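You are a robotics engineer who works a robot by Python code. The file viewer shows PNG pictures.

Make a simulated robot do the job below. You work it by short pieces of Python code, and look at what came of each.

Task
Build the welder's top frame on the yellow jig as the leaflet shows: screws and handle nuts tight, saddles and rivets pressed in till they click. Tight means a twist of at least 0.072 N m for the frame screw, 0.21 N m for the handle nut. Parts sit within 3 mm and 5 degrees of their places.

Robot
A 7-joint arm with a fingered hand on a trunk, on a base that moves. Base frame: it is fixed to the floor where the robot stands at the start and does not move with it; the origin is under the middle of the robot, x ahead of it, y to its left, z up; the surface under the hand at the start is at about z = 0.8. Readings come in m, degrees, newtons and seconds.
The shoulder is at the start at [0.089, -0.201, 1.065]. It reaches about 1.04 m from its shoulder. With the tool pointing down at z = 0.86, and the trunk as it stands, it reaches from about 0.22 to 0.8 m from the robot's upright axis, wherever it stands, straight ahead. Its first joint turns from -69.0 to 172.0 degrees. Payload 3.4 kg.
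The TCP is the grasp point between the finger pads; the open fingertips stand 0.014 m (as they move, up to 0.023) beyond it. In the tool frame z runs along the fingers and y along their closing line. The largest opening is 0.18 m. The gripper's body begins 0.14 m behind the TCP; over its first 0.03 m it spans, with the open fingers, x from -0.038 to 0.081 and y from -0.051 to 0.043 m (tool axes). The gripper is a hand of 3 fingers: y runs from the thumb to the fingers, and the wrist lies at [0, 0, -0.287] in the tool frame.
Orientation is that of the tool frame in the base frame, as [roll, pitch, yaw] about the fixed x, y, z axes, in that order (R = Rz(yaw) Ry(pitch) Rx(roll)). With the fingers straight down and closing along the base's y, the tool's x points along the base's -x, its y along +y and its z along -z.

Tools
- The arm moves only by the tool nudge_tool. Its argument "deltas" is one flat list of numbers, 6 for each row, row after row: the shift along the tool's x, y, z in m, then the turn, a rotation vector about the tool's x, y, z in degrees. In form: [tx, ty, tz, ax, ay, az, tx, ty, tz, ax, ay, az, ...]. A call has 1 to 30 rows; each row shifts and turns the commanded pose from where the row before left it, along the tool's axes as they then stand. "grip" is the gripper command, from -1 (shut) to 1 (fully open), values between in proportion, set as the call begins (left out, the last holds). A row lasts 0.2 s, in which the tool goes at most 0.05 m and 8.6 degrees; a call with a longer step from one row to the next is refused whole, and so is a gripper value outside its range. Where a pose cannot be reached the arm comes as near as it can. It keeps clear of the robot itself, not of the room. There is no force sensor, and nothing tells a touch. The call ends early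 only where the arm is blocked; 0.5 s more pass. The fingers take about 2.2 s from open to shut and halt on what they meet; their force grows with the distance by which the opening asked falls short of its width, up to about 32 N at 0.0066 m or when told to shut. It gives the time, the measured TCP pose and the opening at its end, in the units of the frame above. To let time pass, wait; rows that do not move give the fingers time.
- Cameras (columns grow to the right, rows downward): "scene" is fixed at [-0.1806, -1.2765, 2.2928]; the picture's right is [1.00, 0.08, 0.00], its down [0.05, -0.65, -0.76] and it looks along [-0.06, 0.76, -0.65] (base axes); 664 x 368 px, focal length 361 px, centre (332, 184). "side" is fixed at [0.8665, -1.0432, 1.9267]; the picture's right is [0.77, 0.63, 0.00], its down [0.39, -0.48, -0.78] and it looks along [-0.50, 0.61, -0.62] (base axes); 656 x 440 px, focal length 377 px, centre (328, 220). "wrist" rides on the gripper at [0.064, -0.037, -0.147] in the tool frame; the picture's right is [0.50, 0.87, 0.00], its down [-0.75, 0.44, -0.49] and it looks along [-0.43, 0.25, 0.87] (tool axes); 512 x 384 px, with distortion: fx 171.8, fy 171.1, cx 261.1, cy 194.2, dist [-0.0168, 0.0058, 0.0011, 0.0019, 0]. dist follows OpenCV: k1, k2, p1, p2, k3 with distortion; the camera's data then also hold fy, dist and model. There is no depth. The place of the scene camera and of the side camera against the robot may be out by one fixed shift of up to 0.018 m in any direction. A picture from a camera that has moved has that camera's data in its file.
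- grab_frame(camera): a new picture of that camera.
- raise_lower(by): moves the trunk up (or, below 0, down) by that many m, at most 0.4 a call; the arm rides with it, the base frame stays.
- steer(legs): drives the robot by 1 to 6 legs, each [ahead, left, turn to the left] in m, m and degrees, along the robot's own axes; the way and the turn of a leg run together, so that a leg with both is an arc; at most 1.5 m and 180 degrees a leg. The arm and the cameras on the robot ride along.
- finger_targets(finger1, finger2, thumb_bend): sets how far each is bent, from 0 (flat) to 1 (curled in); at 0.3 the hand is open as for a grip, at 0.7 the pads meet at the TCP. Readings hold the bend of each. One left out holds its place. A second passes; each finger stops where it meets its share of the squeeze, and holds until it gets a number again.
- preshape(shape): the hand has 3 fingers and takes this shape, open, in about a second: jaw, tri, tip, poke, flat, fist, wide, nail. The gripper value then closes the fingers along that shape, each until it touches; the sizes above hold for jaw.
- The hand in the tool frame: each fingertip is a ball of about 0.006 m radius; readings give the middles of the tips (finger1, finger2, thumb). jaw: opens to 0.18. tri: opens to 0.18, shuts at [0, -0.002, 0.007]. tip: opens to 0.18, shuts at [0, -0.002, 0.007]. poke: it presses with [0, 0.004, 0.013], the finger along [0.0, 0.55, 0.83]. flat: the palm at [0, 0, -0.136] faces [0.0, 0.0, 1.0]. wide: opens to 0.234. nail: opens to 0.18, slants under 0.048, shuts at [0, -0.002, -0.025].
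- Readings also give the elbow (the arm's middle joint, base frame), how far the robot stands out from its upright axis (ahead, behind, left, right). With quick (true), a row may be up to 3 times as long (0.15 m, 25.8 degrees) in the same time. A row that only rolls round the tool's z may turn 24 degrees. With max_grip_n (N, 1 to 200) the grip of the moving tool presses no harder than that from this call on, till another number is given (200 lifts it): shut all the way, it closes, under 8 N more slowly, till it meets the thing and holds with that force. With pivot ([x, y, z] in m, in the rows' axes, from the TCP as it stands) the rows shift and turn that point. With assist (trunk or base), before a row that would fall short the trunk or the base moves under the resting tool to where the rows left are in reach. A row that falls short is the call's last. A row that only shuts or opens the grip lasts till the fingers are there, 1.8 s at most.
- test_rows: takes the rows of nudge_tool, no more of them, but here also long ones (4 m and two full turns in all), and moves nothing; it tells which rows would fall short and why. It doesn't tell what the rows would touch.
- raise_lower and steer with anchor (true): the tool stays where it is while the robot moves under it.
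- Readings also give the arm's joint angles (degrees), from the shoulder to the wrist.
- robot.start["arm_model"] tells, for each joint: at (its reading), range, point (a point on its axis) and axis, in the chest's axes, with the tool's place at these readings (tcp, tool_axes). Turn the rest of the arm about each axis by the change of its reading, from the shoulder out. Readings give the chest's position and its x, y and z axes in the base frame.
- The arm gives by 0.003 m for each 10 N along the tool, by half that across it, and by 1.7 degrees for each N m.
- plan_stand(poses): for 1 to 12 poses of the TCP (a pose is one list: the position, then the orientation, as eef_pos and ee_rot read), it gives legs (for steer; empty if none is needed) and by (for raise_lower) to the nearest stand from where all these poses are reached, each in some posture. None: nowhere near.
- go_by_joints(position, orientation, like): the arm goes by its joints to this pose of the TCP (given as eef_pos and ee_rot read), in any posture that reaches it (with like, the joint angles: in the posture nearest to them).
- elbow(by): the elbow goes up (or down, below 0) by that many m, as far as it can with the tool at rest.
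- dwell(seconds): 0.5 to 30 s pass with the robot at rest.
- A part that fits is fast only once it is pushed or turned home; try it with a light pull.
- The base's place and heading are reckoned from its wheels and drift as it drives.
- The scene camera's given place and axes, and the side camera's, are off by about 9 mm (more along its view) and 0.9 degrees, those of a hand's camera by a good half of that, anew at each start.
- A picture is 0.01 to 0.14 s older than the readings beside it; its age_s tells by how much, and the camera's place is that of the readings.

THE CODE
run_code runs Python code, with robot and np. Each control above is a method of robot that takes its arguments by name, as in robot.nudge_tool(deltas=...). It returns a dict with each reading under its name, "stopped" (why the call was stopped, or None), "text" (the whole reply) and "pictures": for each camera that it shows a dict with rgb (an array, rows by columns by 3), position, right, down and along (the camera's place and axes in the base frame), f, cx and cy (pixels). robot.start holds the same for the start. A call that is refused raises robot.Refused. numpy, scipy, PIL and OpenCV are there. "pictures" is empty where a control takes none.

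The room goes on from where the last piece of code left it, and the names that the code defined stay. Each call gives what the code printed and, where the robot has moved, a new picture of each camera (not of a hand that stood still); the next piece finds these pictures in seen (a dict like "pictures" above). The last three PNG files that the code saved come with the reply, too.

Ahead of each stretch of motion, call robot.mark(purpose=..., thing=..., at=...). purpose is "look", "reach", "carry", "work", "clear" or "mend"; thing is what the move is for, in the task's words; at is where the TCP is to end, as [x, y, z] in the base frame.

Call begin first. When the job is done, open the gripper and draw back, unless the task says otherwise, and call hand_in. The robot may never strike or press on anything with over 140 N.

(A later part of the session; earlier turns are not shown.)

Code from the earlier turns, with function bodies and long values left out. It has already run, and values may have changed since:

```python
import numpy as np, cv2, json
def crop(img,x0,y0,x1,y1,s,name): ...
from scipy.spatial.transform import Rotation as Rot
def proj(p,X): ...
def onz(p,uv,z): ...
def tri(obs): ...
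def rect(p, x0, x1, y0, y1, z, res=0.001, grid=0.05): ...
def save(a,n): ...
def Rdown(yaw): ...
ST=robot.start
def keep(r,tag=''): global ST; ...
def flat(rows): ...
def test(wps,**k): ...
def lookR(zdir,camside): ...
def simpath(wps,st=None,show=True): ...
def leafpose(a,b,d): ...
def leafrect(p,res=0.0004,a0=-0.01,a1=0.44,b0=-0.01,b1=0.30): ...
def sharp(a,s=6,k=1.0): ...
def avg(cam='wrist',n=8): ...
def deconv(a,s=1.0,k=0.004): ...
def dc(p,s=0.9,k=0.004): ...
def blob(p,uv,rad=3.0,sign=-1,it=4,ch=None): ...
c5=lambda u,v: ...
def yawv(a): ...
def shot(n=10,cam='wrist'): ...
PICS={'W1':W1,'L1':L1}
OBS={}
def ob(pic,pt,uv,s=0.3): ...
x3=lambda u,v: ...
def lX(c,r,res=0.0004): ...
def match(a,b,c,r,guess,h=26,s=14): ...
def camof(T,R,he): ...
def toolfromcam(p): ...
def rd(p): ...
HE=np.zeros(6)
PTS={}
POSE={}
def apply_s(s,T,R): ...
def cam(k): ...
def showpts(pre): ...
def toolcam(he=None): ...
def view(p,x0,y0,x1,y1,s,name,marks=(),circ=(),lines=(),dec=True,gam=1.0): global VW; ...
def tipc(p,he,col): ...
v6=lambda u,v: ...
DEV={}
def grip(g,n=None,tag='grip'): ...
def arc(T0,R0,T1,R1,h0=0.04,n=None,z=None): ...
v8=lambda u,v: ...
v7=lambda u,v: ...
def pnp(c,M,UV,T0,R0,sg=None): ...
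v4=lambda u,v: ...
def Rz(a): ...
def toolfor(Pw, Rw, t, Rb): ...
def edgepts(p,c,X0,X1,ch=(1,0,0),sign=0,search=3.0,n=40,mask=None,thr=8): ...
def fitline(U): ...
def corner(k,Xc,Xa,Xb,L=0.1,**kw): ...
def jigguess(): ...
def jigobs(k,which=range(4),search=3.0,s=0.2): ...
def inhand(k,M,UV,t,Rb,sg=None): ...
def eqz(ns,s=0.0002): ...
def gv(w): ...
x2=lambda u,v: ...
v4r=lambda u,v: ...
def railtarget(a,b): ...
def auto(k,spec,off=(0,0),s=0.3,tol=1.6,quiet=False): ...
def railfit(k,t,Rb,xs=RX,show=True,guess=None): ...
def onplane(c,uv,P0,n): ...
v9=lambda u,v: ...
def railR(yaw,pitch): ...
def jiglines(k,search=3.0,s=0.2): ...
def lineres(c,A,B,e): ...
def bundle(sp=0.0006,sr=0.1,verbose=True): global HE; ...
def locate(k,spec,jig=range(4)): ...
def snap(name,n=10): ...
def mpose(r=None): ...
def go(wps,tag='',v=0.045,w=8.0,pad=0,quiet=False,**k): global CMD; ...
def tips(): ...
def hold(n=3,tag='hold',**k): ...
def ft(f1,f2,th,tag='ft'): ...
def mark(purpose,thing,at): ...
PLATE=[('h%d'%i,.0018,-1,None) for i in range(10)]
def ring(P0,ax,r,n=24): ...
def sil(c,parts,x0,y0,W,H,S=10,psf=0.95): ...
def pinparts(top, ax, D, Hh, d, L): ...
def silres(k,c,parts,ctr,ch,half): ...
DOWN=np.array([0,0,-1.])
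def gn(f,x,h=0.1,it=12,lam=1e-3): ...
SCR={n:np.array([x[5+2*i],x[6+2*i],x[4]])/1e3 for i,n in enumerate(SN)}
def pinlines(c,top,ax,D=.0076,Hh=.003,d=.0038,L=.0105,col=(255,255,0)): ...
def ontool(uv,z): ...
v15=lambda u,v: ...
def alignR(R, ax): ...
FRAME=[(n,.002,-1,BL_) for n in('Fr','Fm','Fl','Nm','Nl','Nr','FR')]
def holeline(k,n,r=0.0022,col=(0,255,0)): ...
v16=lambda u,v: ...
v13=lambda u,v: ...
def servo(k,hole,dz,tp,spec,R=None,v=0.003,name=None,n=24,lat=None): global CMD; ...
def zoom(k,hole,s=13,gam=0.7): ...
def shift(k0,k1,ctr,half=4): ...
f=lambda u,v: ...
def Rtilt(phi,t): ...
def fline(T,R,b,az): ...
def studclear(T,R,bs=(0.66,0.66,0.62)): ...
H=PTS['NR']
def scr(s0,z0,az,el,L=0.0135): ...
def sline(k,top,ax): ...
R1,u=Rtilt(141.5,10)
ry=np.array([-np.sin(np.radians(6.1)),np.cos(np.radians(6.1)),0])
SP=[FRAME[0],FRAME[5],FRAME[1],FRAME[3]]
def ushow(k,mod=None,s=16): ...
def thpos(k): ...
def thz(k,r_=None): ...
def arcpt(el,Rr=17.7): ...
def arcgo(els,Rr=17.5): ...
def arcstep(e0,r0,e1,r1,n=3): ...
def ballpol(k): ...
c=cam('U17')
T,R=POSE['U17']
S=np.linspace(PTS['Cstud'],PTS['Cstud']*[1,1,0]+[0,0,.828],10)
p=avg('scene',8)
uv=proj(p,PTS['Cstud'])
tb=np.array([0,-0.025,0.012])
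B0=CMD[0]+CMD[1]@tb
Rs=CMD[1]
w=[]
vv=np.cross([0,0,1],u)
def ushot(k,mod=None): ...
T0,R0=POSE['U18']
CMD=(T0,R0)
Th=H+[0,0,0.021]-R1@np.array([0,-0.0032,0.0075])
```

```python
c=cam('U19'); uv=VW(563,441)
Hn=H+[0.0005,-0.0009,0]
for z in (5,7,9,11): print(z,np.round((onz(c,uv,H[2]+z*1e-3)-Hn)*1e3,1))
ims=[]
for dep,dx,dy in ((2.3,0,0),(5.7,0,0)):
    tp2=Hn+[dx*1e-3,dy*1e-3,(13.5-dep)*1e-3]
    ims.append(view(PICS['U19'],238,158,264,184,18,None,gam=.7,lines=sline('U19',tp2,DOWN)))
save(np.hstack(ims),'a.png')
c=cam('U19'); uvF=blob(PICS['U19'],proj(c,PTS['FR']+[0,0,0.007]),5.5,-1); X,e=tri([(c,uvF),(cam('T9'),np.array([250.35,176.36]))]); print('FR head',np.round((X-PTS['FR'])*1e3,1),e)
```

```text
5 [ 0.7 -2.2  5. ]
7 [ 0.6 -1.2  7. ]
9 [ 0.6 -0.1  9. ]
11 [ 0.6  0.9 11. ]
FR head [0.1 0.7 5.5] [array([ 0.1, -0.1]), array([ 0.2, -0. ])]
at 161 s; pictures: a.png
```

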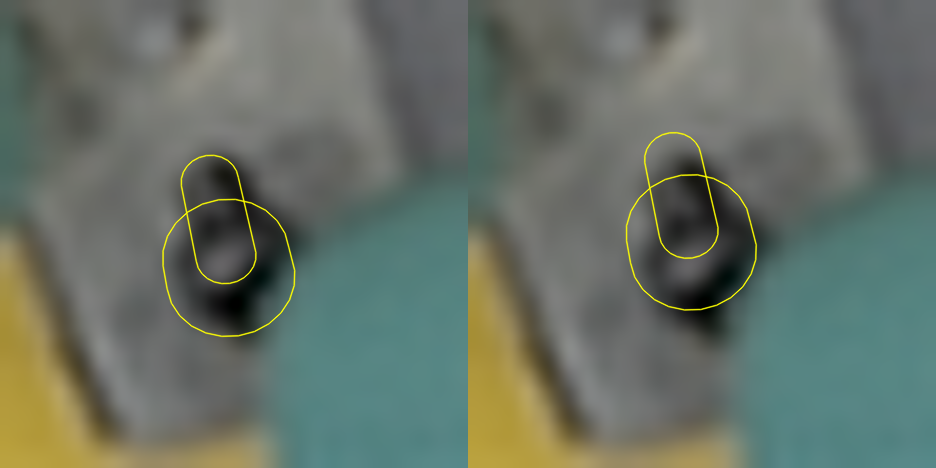

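```python
print(list(PTS.keys()))
showpts(('C','D','N','F'))
ims=[]
for k in ('U1','U3','U19'):
    c=cam(k); X0=PTS['NR']; ims.append(rect(c,X0[0]-0.016,X0[0]+0.016,X0[1]-0.018,X0[1]+0.018,0.8305,res=0.00011,grid=None))
    im=ims[-1]
    for d in (-0.011,0,0.011):
        P=X0+ry*d; cv2.circle(im,(int((X0[1]+0.018-P[1])/0.00011),int((X0[0]+0.016-P[0])/0.00011)),int(0.0025/0.00011),(0,255,0),1)
save(np.hstack(ims),'a.png')
```

```text
['A0', 'A1', 'A3', 'B0', 'R0', 'R1', 'Astud', 'N0', 'N1', 'S0', 'PLf', 'PLn', 'JLf', 'JLn', 'lf712_380', 'lf868_610', 'lf628_558', 'lf368_580', 'lf330_520', 'lf535_292', 'lf860_505', 'lf240_605', 'lf232_200', 'lf885_355', 'lf1022_392', 'lf1052_290', 'lf838_288', 'lf897_130', 'lf508_612', 'lf535_520', 'lf1040_610', 'lf85_110', 'lf1015_505', 'B1', 'B2', 'B3', 'R2', 'JcLn', 'JcLf', 'JcRn', 'JcRf', 'PRn', 'PRf', 'Q0', 'Q1', 'Q2', 'Q4', 'S1', 'Tc', 'LfBL', 'C0', 'C1', 'Cstud', 'Q3', 'Q5', 'C3', 'C2', 'U0', 'U1', 'U2', 'U3', 'U4', 'U5', 'U6', 'U7', 'U8', 'D3', 'D0', 'Dstud', 'Dfo', 'Dfi', 'Dno', 'Dni', 'H0', 'Cno', 'Cni', 'Cfo', 'Cfi', 'D2', 'D1', 'Fr', 'Fm', 'Fl', 'NR', 'Nr', 'Nm', 'Nl', 'NL', 'h0', 'h1', 'h2', 'h3', 'h4', 'h5', 'h6', 'h7', 'h8', 's0', 's1', 's2', 's3', 'h9', 'FR']
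N0 [469.9 506.8 819.5]
N1 [406.2 498.1 820.3]
C0 [452.1 -58.5 827.8]
C1 [478.7 -53.8 828.3]
Cstud [503.5 -52.4 889.7]
C3 [555.6 -46.4 827.7]
C2 [529.7 -49.5 827.7]
D3 [526.4 226.6 827.8]
D0 [422.8 215.  827.7]
Dstud [473.9 220.5 889.9]
Dfo [524.7 237.5 832. ]
Dfi [527.1 215.2 832. ]
Dno [420.7 226.5 832. ]
Dni [422.6 204.2 832. ]
Cno [453.9 -69.1 833.6]
Cni [451.3 -47.3 833.6]
Cfo [557.1 -57.3 833.2]
Cfi [554.5 -35.3 833.3]
D2 [500.4 223.4 827.8]
D1 [448.5 218.4 827.5]
Fr [546.9  30.5 830.3]
Fm [540.4  90.1 830.3]
Fl [533.9 149.8 830.3]
NR [452.  -58.1 830.1]
Nr [444.1  18.3 830.5]
Nm [437.4  78.4 830.3]
Nl [431.  138.1 830.4]
NL [422.6 214.4 830.2]
FR [555.2 -46.  830.3]
at 161 s; pictures: a.png
```

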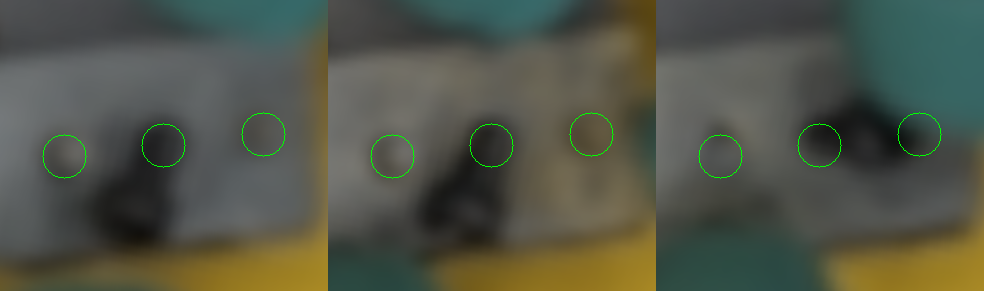

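```python
CMD=POSE['U19']
R2=Rdown(96.1); hc=np.array([-0.0002,-0.0032,0.0065])
Hd=np.array([0.4530,-0.0588,H[2]+0.0112])
Th=Hd+[0,0,0.006]-R2@hc
print(studclear(Th-[0,0,0.01],R2,bs=(.65,.65,.65)))
mark('mend','frame screw',Th)
go([(CMD[0]*[1,1,0]+[0,0,CMD[0][2]+0.002],CMD[1],0.003),(Th+[0,0,0.006],R2,0.01,7),(Th,R2,0.003)],'turn',grip=gv(0.022))
SP=[FRAME[0],FRAME[5],FRAME[1],FRAME[3]]
def ushot(k,mod=None,hole='NR',spec=None):
    snap(k,24); auto(k,spec or SP[:1]+SP[2:3],quiet=True); jiglines(k); bundle(verbose=False); print('t',ST['time'],tips(),'dev',np.round(DEV[k][:3]*1e3,1),'pose-cmd',np.round((POSE[k][0]-CMD[0])*1e3,1))
    return view(PICS[k],224,150,280,196,16,None,gam=.7,lines=holeline(k,hole)+(sline(k,*mod) if mod else []),circ=tipc(PICS[k],None,(255,0,255)))
save(ushot('U20',(Hd,DOWN)),'a.png')
```

```text
[[np.float64(40.9), np.float64(41.7), np.float64(64.9)], [np.float64(226.4), np.float64(292.8), np.float64(282.8)]]
t 162.9 pos [455.7 -57.3 853.3] w 0.0218 q [ 101   97  -74  130  -81  100 -110] err [-0.5  1.  -0.5] [ 0.04  0.04 -0.09]
t 162.9 [[14.6, 9.5, 7.2], [-14.3, 9.2, 7.5], [0.5, -17.5, 6.7]] dev [-0.1 -0.2  0.4] pose-cmd [-0.3 -0.4  0.1]
at 163 s; pictures: scene, wrist, side, a.png
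```

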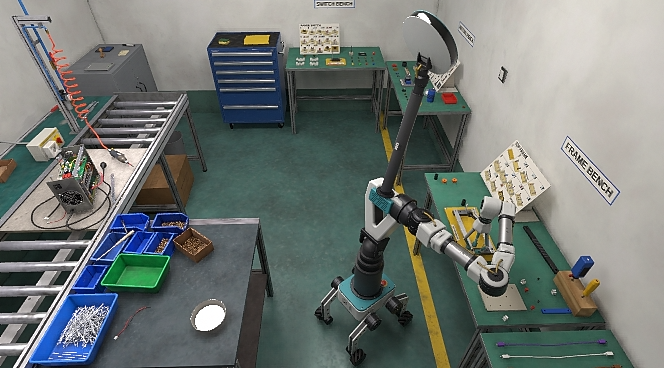

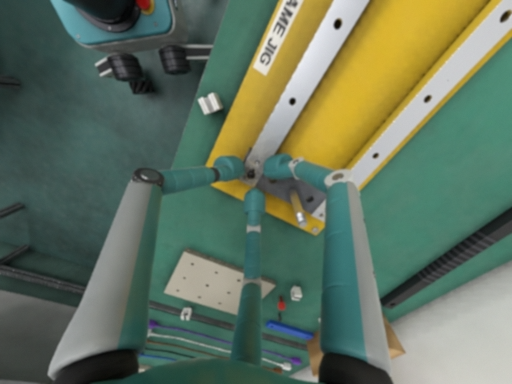

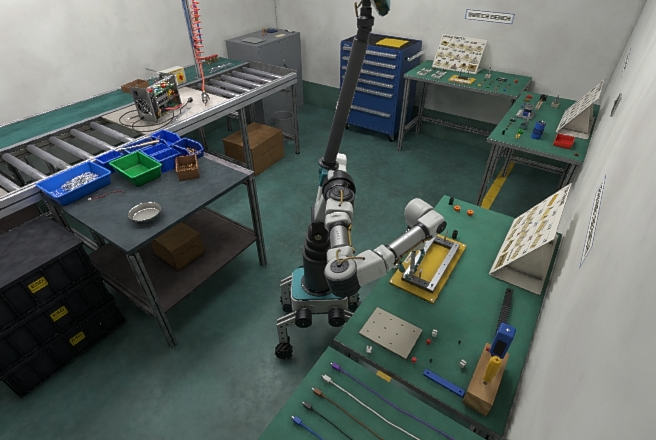

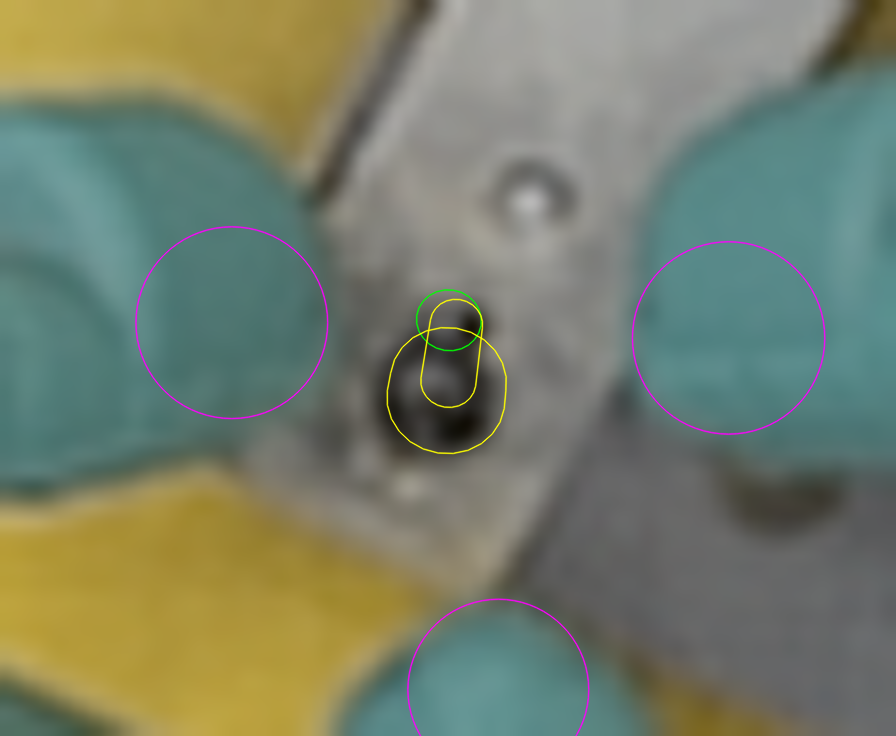

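```python
uv20=VW(438,392); uv19=np.array([216+563.5/16-.5,145+441.5/16-.5])
X,e=tri([(cam('U19'),uv19),(cam('U20'),uv20)]); print(np.round(X*1e3,1),np.round((X-H)*1e3,1),e)
for z in (5.5,7.5,9.7): print(z,np.round(onz(cam('U20'),uv20,H[2]+z*1e-3)*1e3,1),np.round(onz(cam('U19'),uv19,H[2]+z*1e-3)*1e3,1))
c=cam('U20')
for n in ('Nr','Nm','Fr','Fm'):
    uv=proj(c,PTS[n]); b_=blob(PICS['U20'],uv,4.5,-1,ch=[0,0,1]); print(n,np.round(onz(c,b_,PTS[n][2])*1e3,1))
```

```text
[453.2 -60.4 836.7] [ 1.2 -2.3  6.5] [array([0., 0.]), array([-0., -0.])]
5.5 [453.4 -60.8 835.6] [453.2 -60.9 835.6]
7.5 [453.  -60.1 837.6] [453.2 -59.9 837.6]
9.7 [452.6 -59.2 839.8] [453.1 -58.7 839.8]
Nr [444.3  17.5 830.5]
Nm [437.7  77.2 830.3]
Fr [546.8  30.5 830.3]
Fm [540.3  90.1 830.3]
at 163 s; pictures: none, as the robot has not moved
```

```python
CMD=POSE['U20']
Hd=np.array([0.4529,-0.0591,H[2]+0.0112]); hc=np.array([-0.0002,-0.0032,0.0058])
Th=Hd-R2@hc
mark('mend','frame screw',Th)
go([(Th,R2,0.003)],'down',max_grip_n=4)
a=ushot('U21',(Hd,DOWN),spec=[FRAME[0],FRAME[1]])
T,R=POSE['U21']; print('head in tool',np.round(R.T@(Hd-T)*1e3,1))
save(a,'a.png')
```

```text
t 163.9 pos [455.6 -58.6 846.3] w 0.0218 q [ 100   97  -74  130  -82   99 -110] err [-0.5 -0.  -0.8] [ 0.03  0.14 -0.08]
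t 163.9 [[14.6, 9.5, 7.2], [-14.3, 9.2, 7.5], [0.5, -17.5, 6.7]] dev [0.6 0.2 0.3] pose-cmd [ 0.4 -0.1 -0.2]
head in tool [-0.  -3.5  5.6]
at 164 s; pictures: scene, wrist, side, a.png
```

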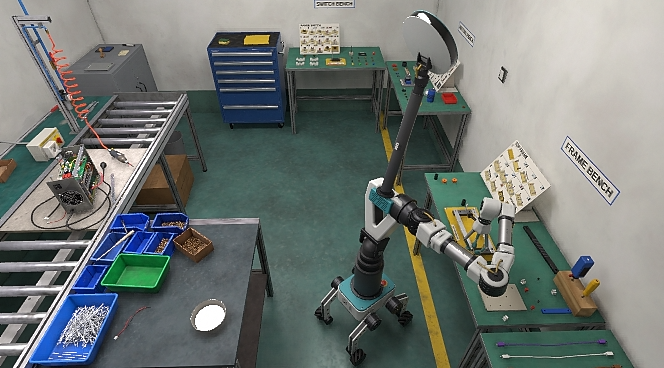

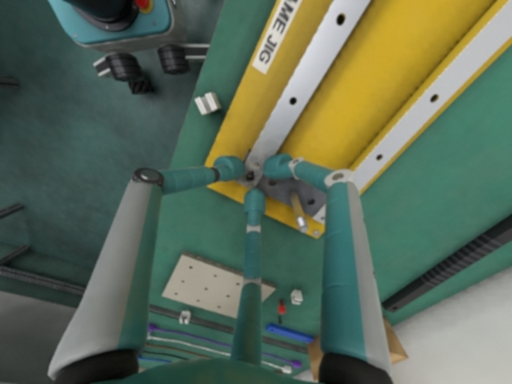

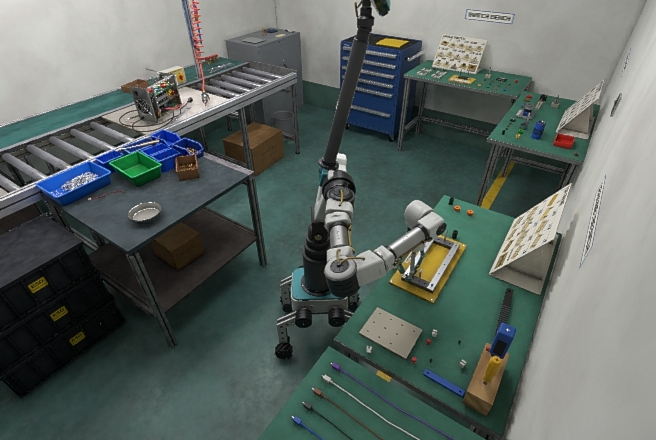

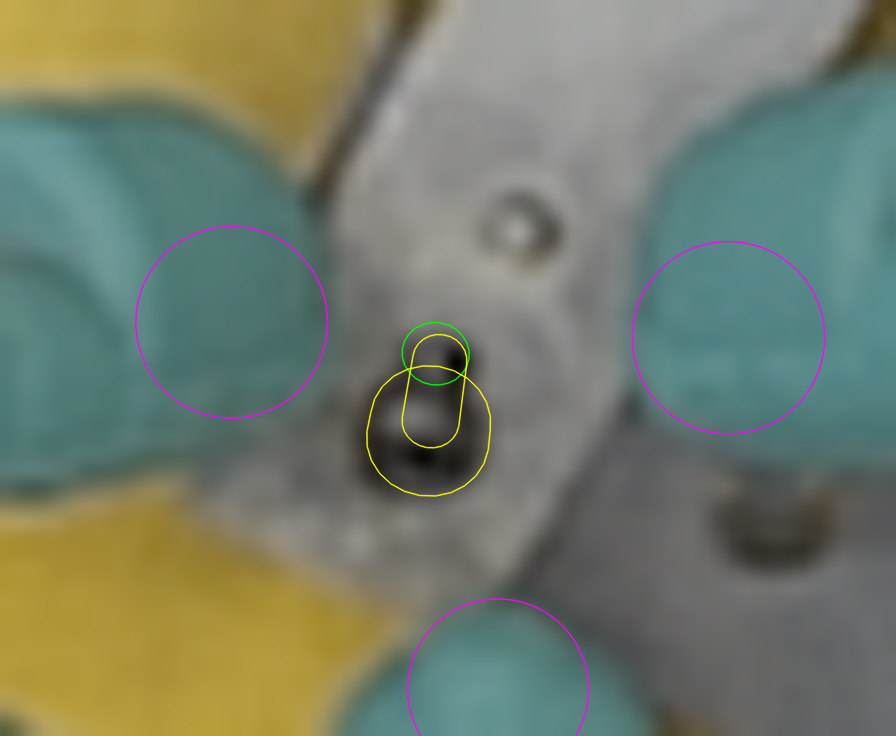

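```python
ft(0.70,0.70,0.683)
r=keep(robot.dwell(seconds=1.0),'dw')
a=ushot('U22',(Hd,DOWN),spec=[FRAME[0],FRAME[1]])
b=view(PICS['T8'],224,150,280,196,16,None,gam=.7,circ=tipc(PICS['T8'],None,(255,0,255)))
save(np.hstack([a[200:700,200:700],b[200:700,200:700]]),'a.png')
```

```text
t 165.3 None w 0.0017 bend [0.69, 0.69, 0.68] tips [[6.8, 4.2, 6.7], [-7.2, 4.0, 7.3], [0.7, -12.6, 7.1]] err [-0.4 -0.1 -0.7]
t 166.3 [[4.9, 4.1, 8.1], [-6.0, 1.9, 6.5], [0.3, -11.4, 7.5]] dev [0.5 0.1 0.3] pose-cmd [ 0.5 -0.2  0.3]
at 166 s; pictures: scene, wrist, side, a.png
```

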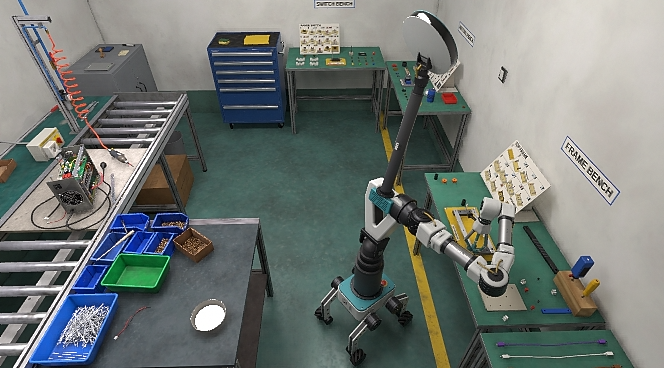

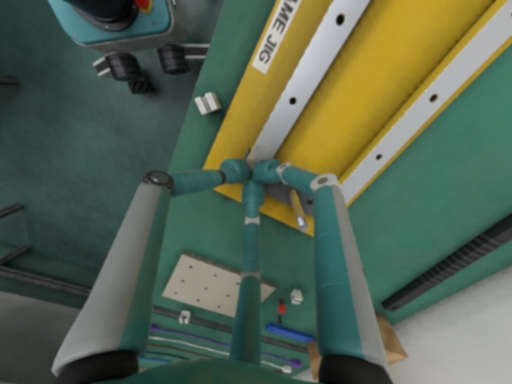

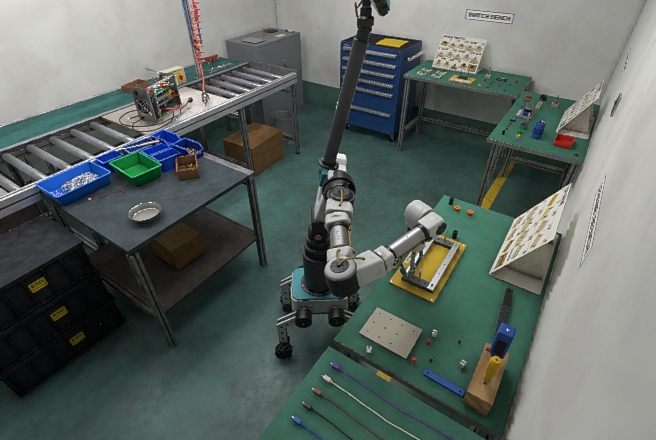

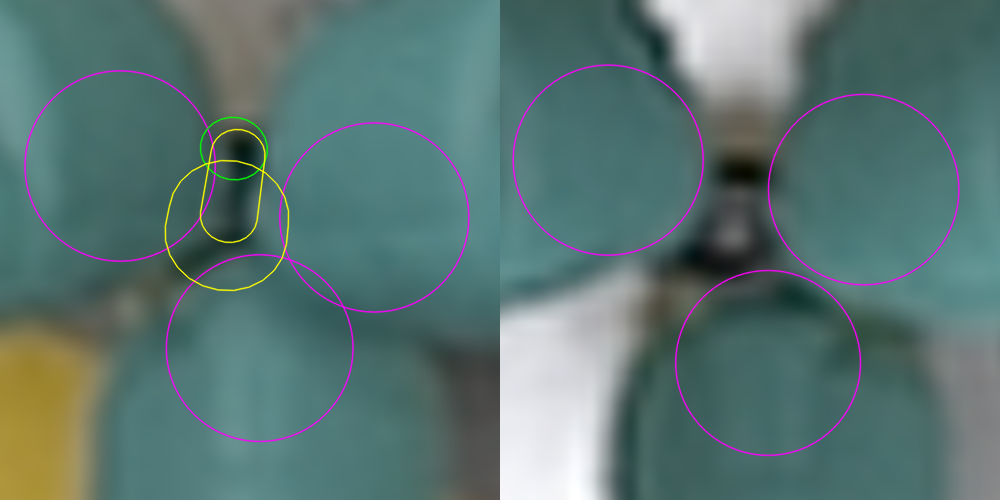

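```python
mark('clear','frame screw',CMD[0]+[0,0,0.07])
go([(CMD[0]+[0,0,0.003],R2,0.003)],'up',grip=gv(0.024),pad=2)
a=ushot('U23',(np.array([0.4527,-0.0587,H[2]+0.007]),DOWN),spec=[FRAME[0],FRAME[1]])
save(a,'a.png')
```

```text
t 167.4 pos [456.8 -59.2 850.6] w 0.0244 q [ 100   97  -74  130  -82  100 -110] err [ 0.7 -0.7  0.5] [ 0.04  0.04 -0.08]
t 167.4 [[15.8, 9.0, 7.1], [-16.4, 9.0, 6.4], [0.4, -18.7, 6.7]] dev [ 0.3  0.6 -0.6] pose-cmd [ 0.3  0.  -0.4]
at 167 s; pictures: scene, wrist, side, a.png
```

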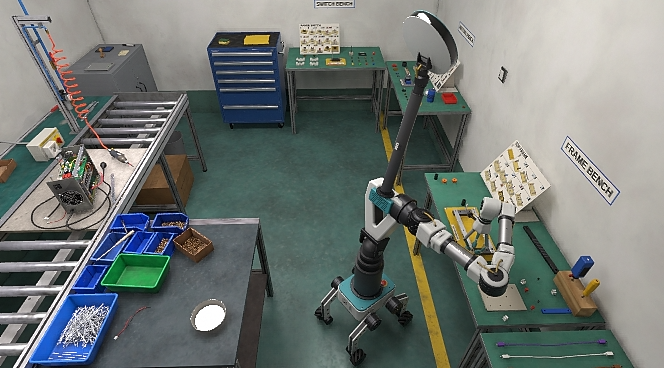

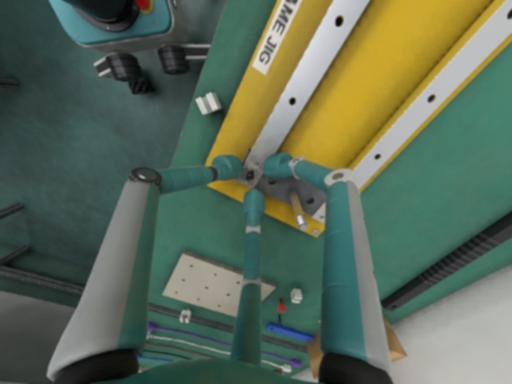

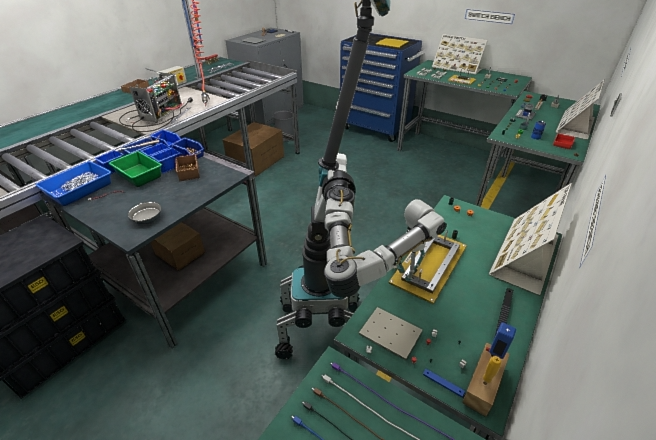

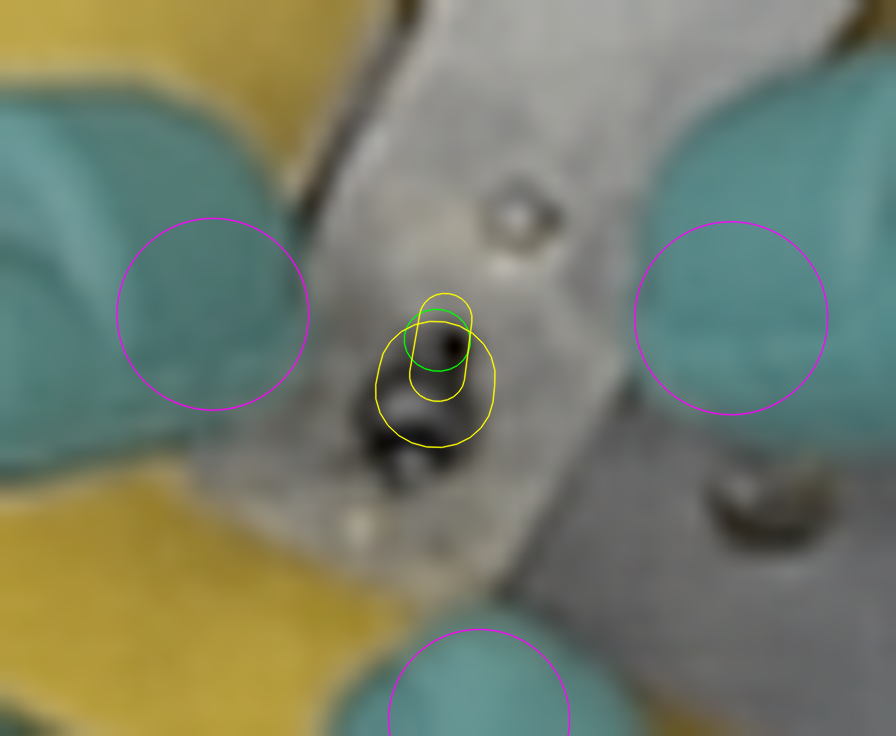

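```python
CMD=POSE['U23']; T0=CMD[0]
mark('clear','frame screw',[0.47,-0.07,0.915])
go([(T0+[0,0,0.012],R2,0.006),(np.r_[T0[:2],0.885],R2,0.025),(np.array([0.468,-0.072,0.912]),Rdown(350),0.02,15)],'lift')
snap('U24',32); locate('U24',[FRAME[0],FRAME[1]]+PLATE)
c=cam('U24'); uv=proj(c,H); print(uv)
view(PICS['U24'],0,0,512,384,2,'b.png',gam=.8)
view(PICS['U24'],uv[0]-20,uv[1]-18,uv[0]+20,uv[1]+18,20,'a.png',gam=.7,lines=holeline('U24','NR')+sline('U24',np.array([0.4527,-0.0587,H[2]+0.007]),DOWN))
```

```text
Traceback (most recent call last):
  File "code132", line 3, in <module>
    go([(T0+[0,0,0.012],R2,0.006),(np.r_[T0[:2],0.885],R2,0.025),(np.array([0.468,-0.072,0.912]),Rdown(350),0.02,15)],'lift')
    ~~^^^^^^^^^^^^^^^^^^^^^^^^^^^^^^^^^^^^^^^^^^^^^^^^^^^^^^^^^^^^^^^^^^^^^^^^^^^^^^^^^^^^^^^^^^^^^^^^^^^^^^^^^^^^^^^^^^^^^^^
  File "code71", line 6, in go
    r=keep(robot.nudge_tool(deltas=flat(rows[:30]),**k),tag); rows=rows[30:]; k.pop('grip',None)
           ~~~~~~~~~~~~~~~~^^^^^^^^^^^^^^^^^^^^^^^^^^^^
Refused: row 4 steps farther than a row can; nothing moved
at 167 s; pictures: scene, wrist, side
```

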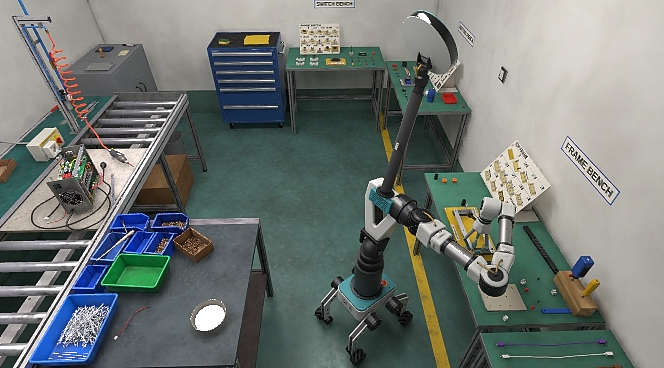

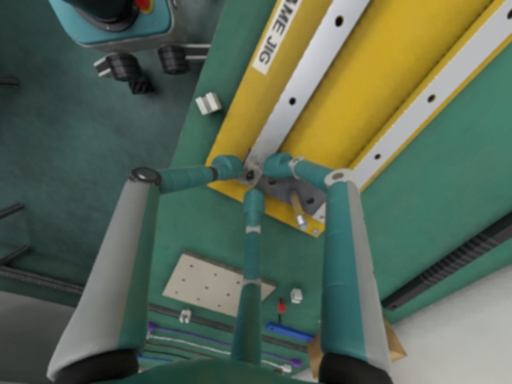

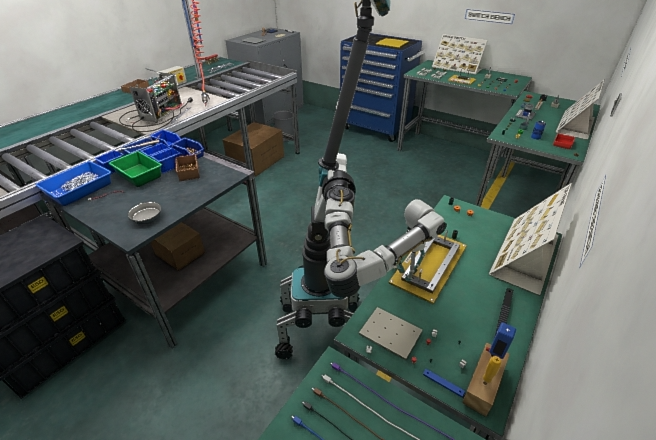

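```python
CMD=POSE['U23']; T0=CMD[0]
mark('clear','frame screw',[0.50,-0.10,0.915])
go([(T0+[0,0,0.012],R2,0.006),(np.r_[T0[:2],0.885],R2,0.025),(np.array([0.462,-0.068,0.913]),Rdown(70),0.02),(np.array([0.505,-0.10,0.915]),Rdown(350),0.02)],'lift')
snap('U24',32); locate('U24',[FRAME[0],FRAME[1]]+PLATE)
c=cam('U24'); uv=proj(c,H); print(uv)
view(PICS['U24'],0,0,512,384,2,'b.png',gam=.8)
view(PICS['U24'],uv[0]-20,uv[1]-18,uv[0]+20,uv[1]+18,20,'a.png',gam=.7,lines=holeline('U24','NR')+sline('U24',np.array([0.4527,-0.0587,H[2]+0.007]),DOWN))
```

```text
t 171.4 pos [ 505.9 -100.6  914.2] w 0.0251 q [102  99 -66 119 -78 110 -16] err [ 0.9 -0.6 -0.8] [ 0.12  0.34 -0.38]
Fr [ 0.2 -0.9] ; Fm [ 0.1 -1. ] ; h0 [ 0.4 -0.5] ; h1 [ 0.2 -0.4] ; h2 [ 0.1 -0.4] ; h3 [ 0.3 -0.4] ; h4 [ 0.3 -0.3] ; h5 [-3.7  2.7] X; h6 [ 0.4 -0.6] ; h7 [ 0.3 -0.6] ; h8 [0.3 4.8] X; h9 [-7.   1.7] X; 
JcLf-JcRf:56 JcRf-JcRn:58 JcRn-JcLn:41 
HE [ 1.02  9.24 -4.91] [ 0.24  -0.277  0.08 ] cost 205.5 1365 ('B', [-0.1, 6.4, 0.2], [0.05, -0.06, 0.12])
U24 n 9 rms 0.07 d [-0.8  0.   0.1] [-0.01  0.01  0.02] sd [0.2 0.2 0.2] [] lines [[0.0, -0.1], [-0.0, 0.1], [-0.0, -0.1]]
[218.35452236 178.75777946]
at 171 s; pictures: scene, wrist, side, b.png, a.png
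```

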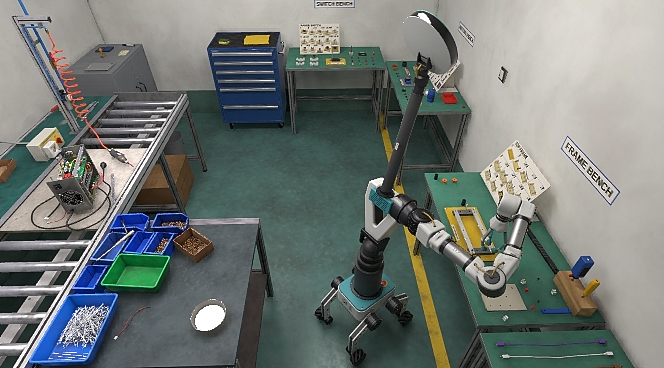

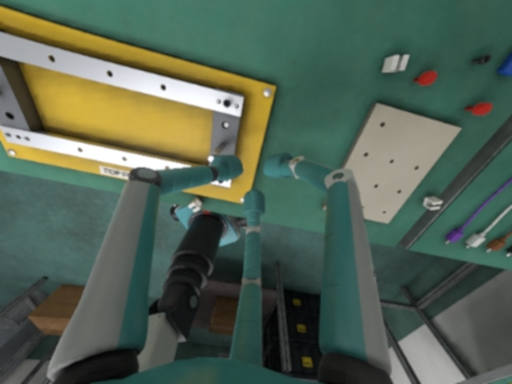

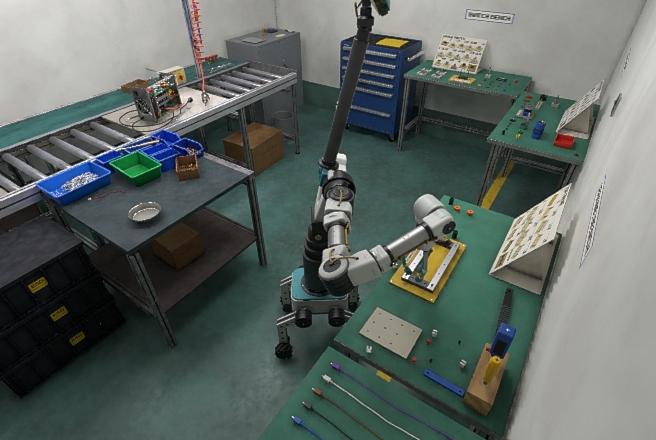

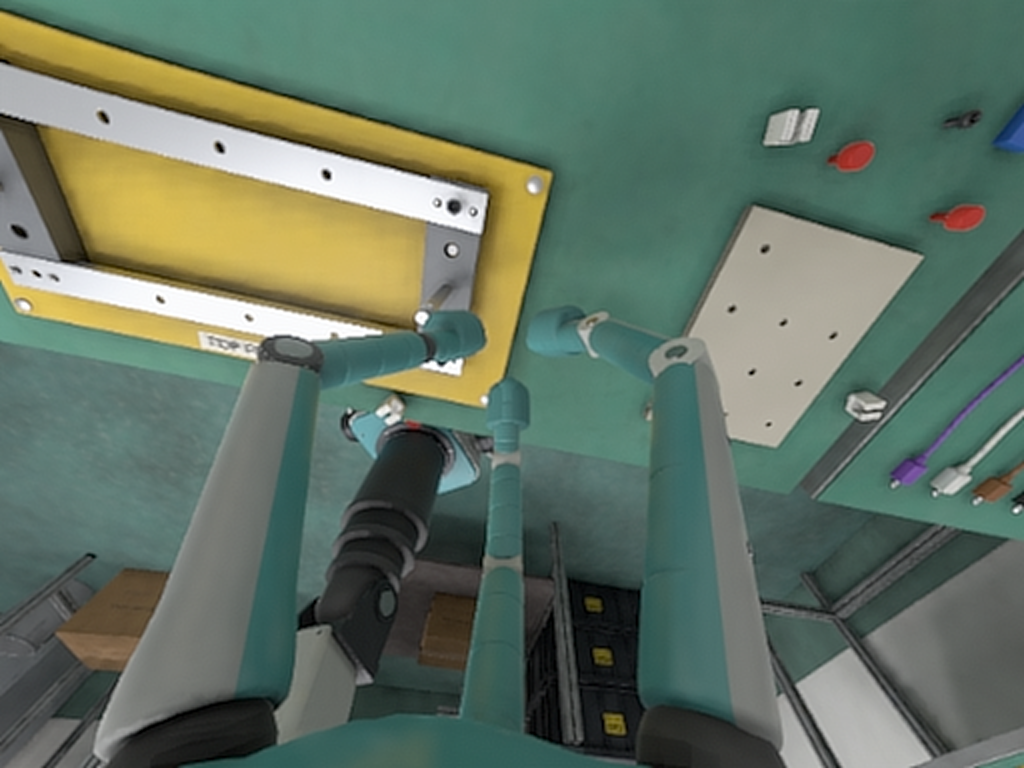

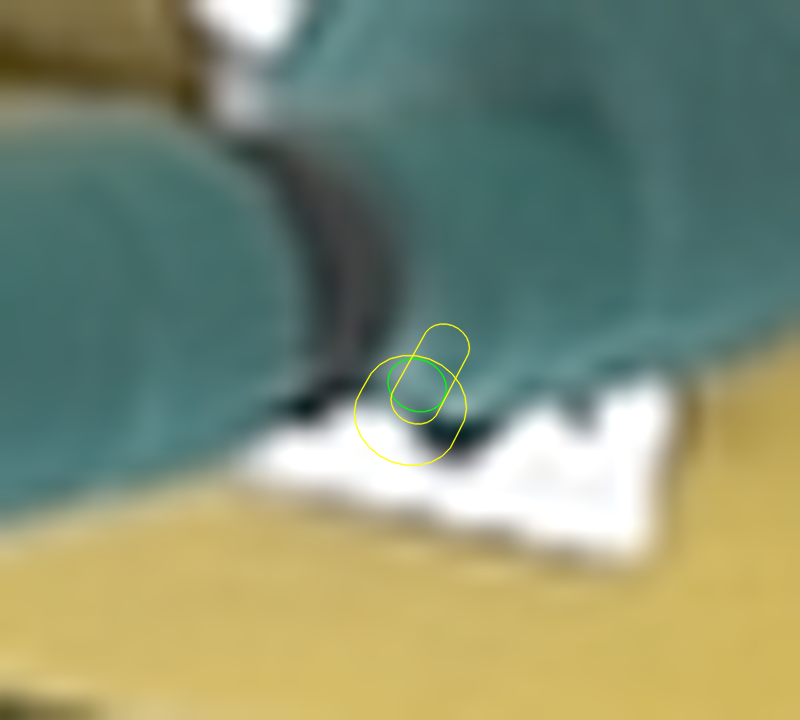

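```python
Tn,Rn=np.array([0.555,-0.12,0.905]),Rdown(325)
print(proj(camof(Tn,Rn,HE),H))
mark('reach','frame screw',[0.7387,-0.1914,0.84])
go([(Tn,Rn)],'on')
snap('U25',48); locate('U25',[FRAME[0],FRAME[1]]+PLATE)
c=cam('U25'); uv=proj(c,H); print(uv)
a=view(PICS['U25'],uv[0]-16,uv[1]-14,uv[0]+16,uv[1]+18,16,None,gam=1,lines=holeline('U25','NR')+sline('U25',np.array([0.4527,-0.0587,H[2]+0.007]),DOWN)); VW1=VW
uv=proj(c,PTS['FR'])
b=view(PICS['U25'],uv[0]-16,uv[1]-14,uv[0]+16,uv[1]+18,16,None,gam=1,lines=holeline('U25','FR')+sline('U25',PTS['FR']+[0,0,0.007],DOWN))
save(np.hstack([a,b]),'a.png')
```

```text
[225.08530164 221.1538491 ]
t 172.7 pos [ 555.3 -120.6  904.8] w 0.0251 q [103  99 -70 111 -83 108   0] err [ 0.3 -0.6 -0.2] [ 0.08  0.16 -0.18]
Fr [5.7 0.1] X; Fm [ 0.  -0.7] ; h0 [ 0.6 -0.7] ; h1 [ 0.5 -0.7] ; h2 [ 0.3 -0.5] ; h3 [ 0.4 -0.7] ; h4 [ 0.5 -0.6] ; h5 [ 0.2 -0.4] ; h6 [ 0.4 -0.7] ; h7 [ 0.3 -0.6] ; h8 [-1.  -0.8] ; h9 [-6.  -0.6] X; 
JcLf-JcRf:70 JcRf-JcRn:30 JcRn-JcLn:22 
HE [ 1.02  9.25 -4.92] [ 0.239 -0.277  0.079] cost 214.8 1391 ('B', [-0.2, 6.4, 0.2], [0.05, -0.06, 0.12])
U25 n 10 rms 0.30 d [-0.9  0.3  0.2] [0.02 0.03 0.04] sd [0.2 0.2 0.2] [('h8', [1.3, 0.2])] lines [[-0.0, -0.1], [-0.1, -0.0], [-0.0, -0.0]]
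[224.98575881 220.89130038]
at 173 s; pictures: scene, wrist, side, a.png
```

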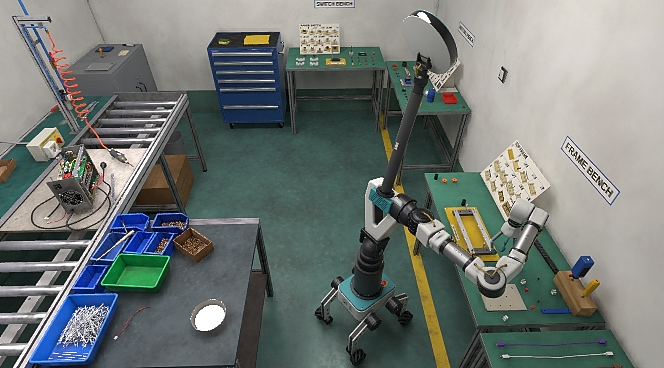

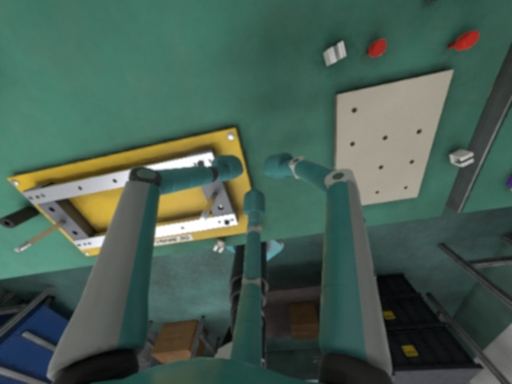

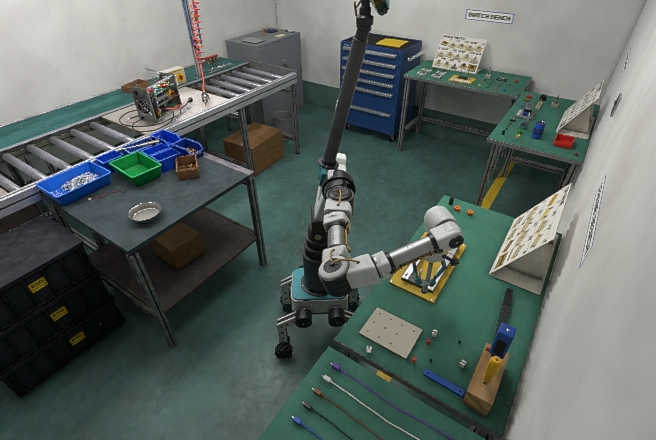

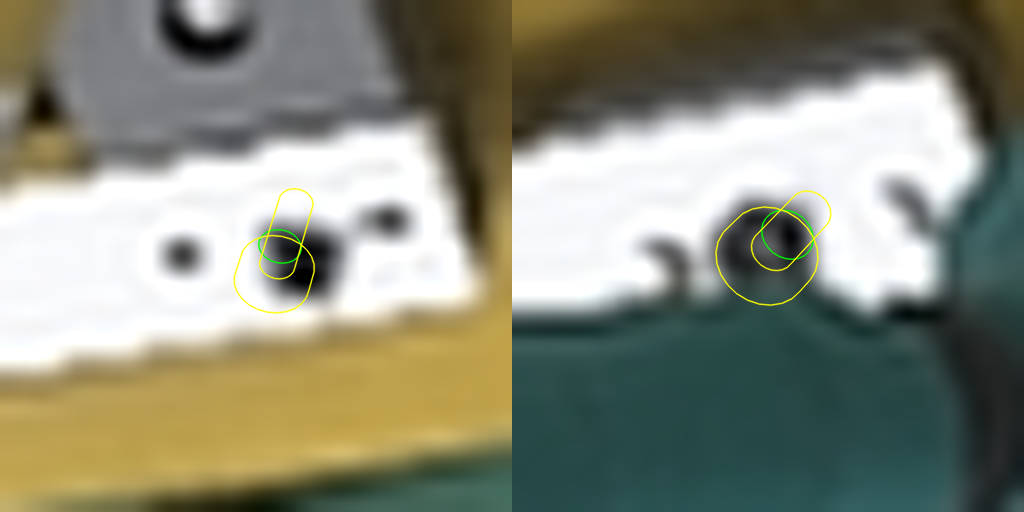

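```python
OBS.pop(('U25','h8'),None); bundle(verbose=False)
u25=VW1(307,264); u23=np.array([224+415.5/16-.5,150+427.5/16-.5])
X,e=tri([(cam('U25'),u25),(cam('U23'),u23)]); print(np.round(X*1e3,1),np.round((X-PTS['NR'])*1e3,1),e)
X,e=tri([(cam('U25'),VW(763-512,250)),(cam('T9'),np.array([250.35,176.36])),(cam('U24'),blob(PICS['U24'],(227,103),5,-1))]); print(np.round((X-PTS['FR'])*1e3,1),e)
```

```text
[453.4 -62.1 835.2] [ 1.4 -4.1  5.1] [array([0., 0.]), array([ 0., -0.])]
[ 0.9 -0.3  7.5] [array([-0.1,  0.2]), array([-0.1, -0.4]), array([-0.1,  0. ])]
at 173 s; pictures: none, as the robot has not moved
```

```python
print({k:np.round(v*1e3,1) for k,v in SCR.items()}); showpts('s')
R3=Rdown(256); hp=np.array([0.0002,-0.0058,0.0065])
S2=np.r_[SCR['s2'][:2],0.8143]
Tp=S2-R3@hp
CMD=POSE['U25']
wps=[(np.array([0.70,-0.175,0.885]),Rdown(268)),(Tp+[0,0,0.022],R3,0.02)]
test(wps); o=simpath(wps)
mark('reach','frame screw',Tp)
go(wps,'s2')
ft(0.70,0.70,0.645)
snap('V0',32); locate('V0',[FRAME[0],FRAME[1]]+PLATE)
view(PICS['V0'],0,0,512,384,2,'b.png',gam=.8)
view(PICS['V0'],224,145,280,191,16,'a.png',gam=.7,lines=sline('V0',S2,DOWN),circ=tipc(PICS['V0'],None,(255,0,255)))
```

```text
{'s0': array([ 414.2, -230.8,  814.3]), 's1': array([ 436. , -367. ,  814.3]), 's2': array([ 738.7, -191.4,  814.3]), 's3': array([ 697.6, -313.2,  814.3])}
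s0 [ 413.8 -231.1  813.9]
s1 [ 435.7 -368.5  812.7]
s2 [ 739.7 -192.   813.9]
s3 [ 698.5 -315.1  813.2]
11 rows: every row is in reach
fingertips at the last pose, as now bent (base frame): [[0.72, -0.209, 0.836], [0.728, -0.178, 0.836], [0.751, -0.201, 0.836]]
[103  98 -71 107 -84 108   3] 0.0
[102  97 -72 102 -86 107  10] 0.0
[102  96 -72  96 -88 107  17] 0.0
[101  94 -72  90 -90 106  23] 0.0
[101  92 -72  84 -92 106  30] 0.0
[100  90 -73  79 -93 104  36] 0.0
[ 98  89 -75  74 -93  99  40] 0.0
[ 98  89 -75  74 -93  99  40] 0.0
t 175.6 pos [ 733.5 -189.5  843.5] w 0.0251 q [ 94  90 -71  75 -93 100  41] err [0.4 0.3 0.7] [-0.05 -0.04  0.02]
t 177.0 None w 0.0091 bend [0.7, 0.69, 0.64] tips [[5.7, 2.9, 6.8], [-7.1, 4.4, 7.2], [0.0, -19.7, 6.7]] err [0.4 0.4 0.7]
Fr [-6.4  0.5] X; Fm [ 5. -0.] X; h0 [-0.4  0.2] ; h3 [-0.2  0.1] ; h4 [-0.1  0.1] ; h6 [-0.2  0.1] ; h7 [-0.1  0. ] ; h8 [-0.2  0.2] ; h9 [0.  0.2] ; 
JcLf-JcRf:54 JcRf-JcRn:48 JcRn-JcLn:9 
HE [ 1.02  9.26 -4.93] [ 0.239 -0.279  0.074] cost 210.4 1409 ('B', [-0.2, 6.4, 0.2], [0.05, -0.07, 0.12])
V0 n 7 rms 0.06 d [-0.2 -0.1  0. ] [-0.02 -0.07 -0.01] sd [0.3 0.3 0.4] [] lines [[-0.1, -0.1], [0.1, -0.2], [-0.3, -0.0]]
at 177 s; pictures: scene, wrist, side, b.png, a.png
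```

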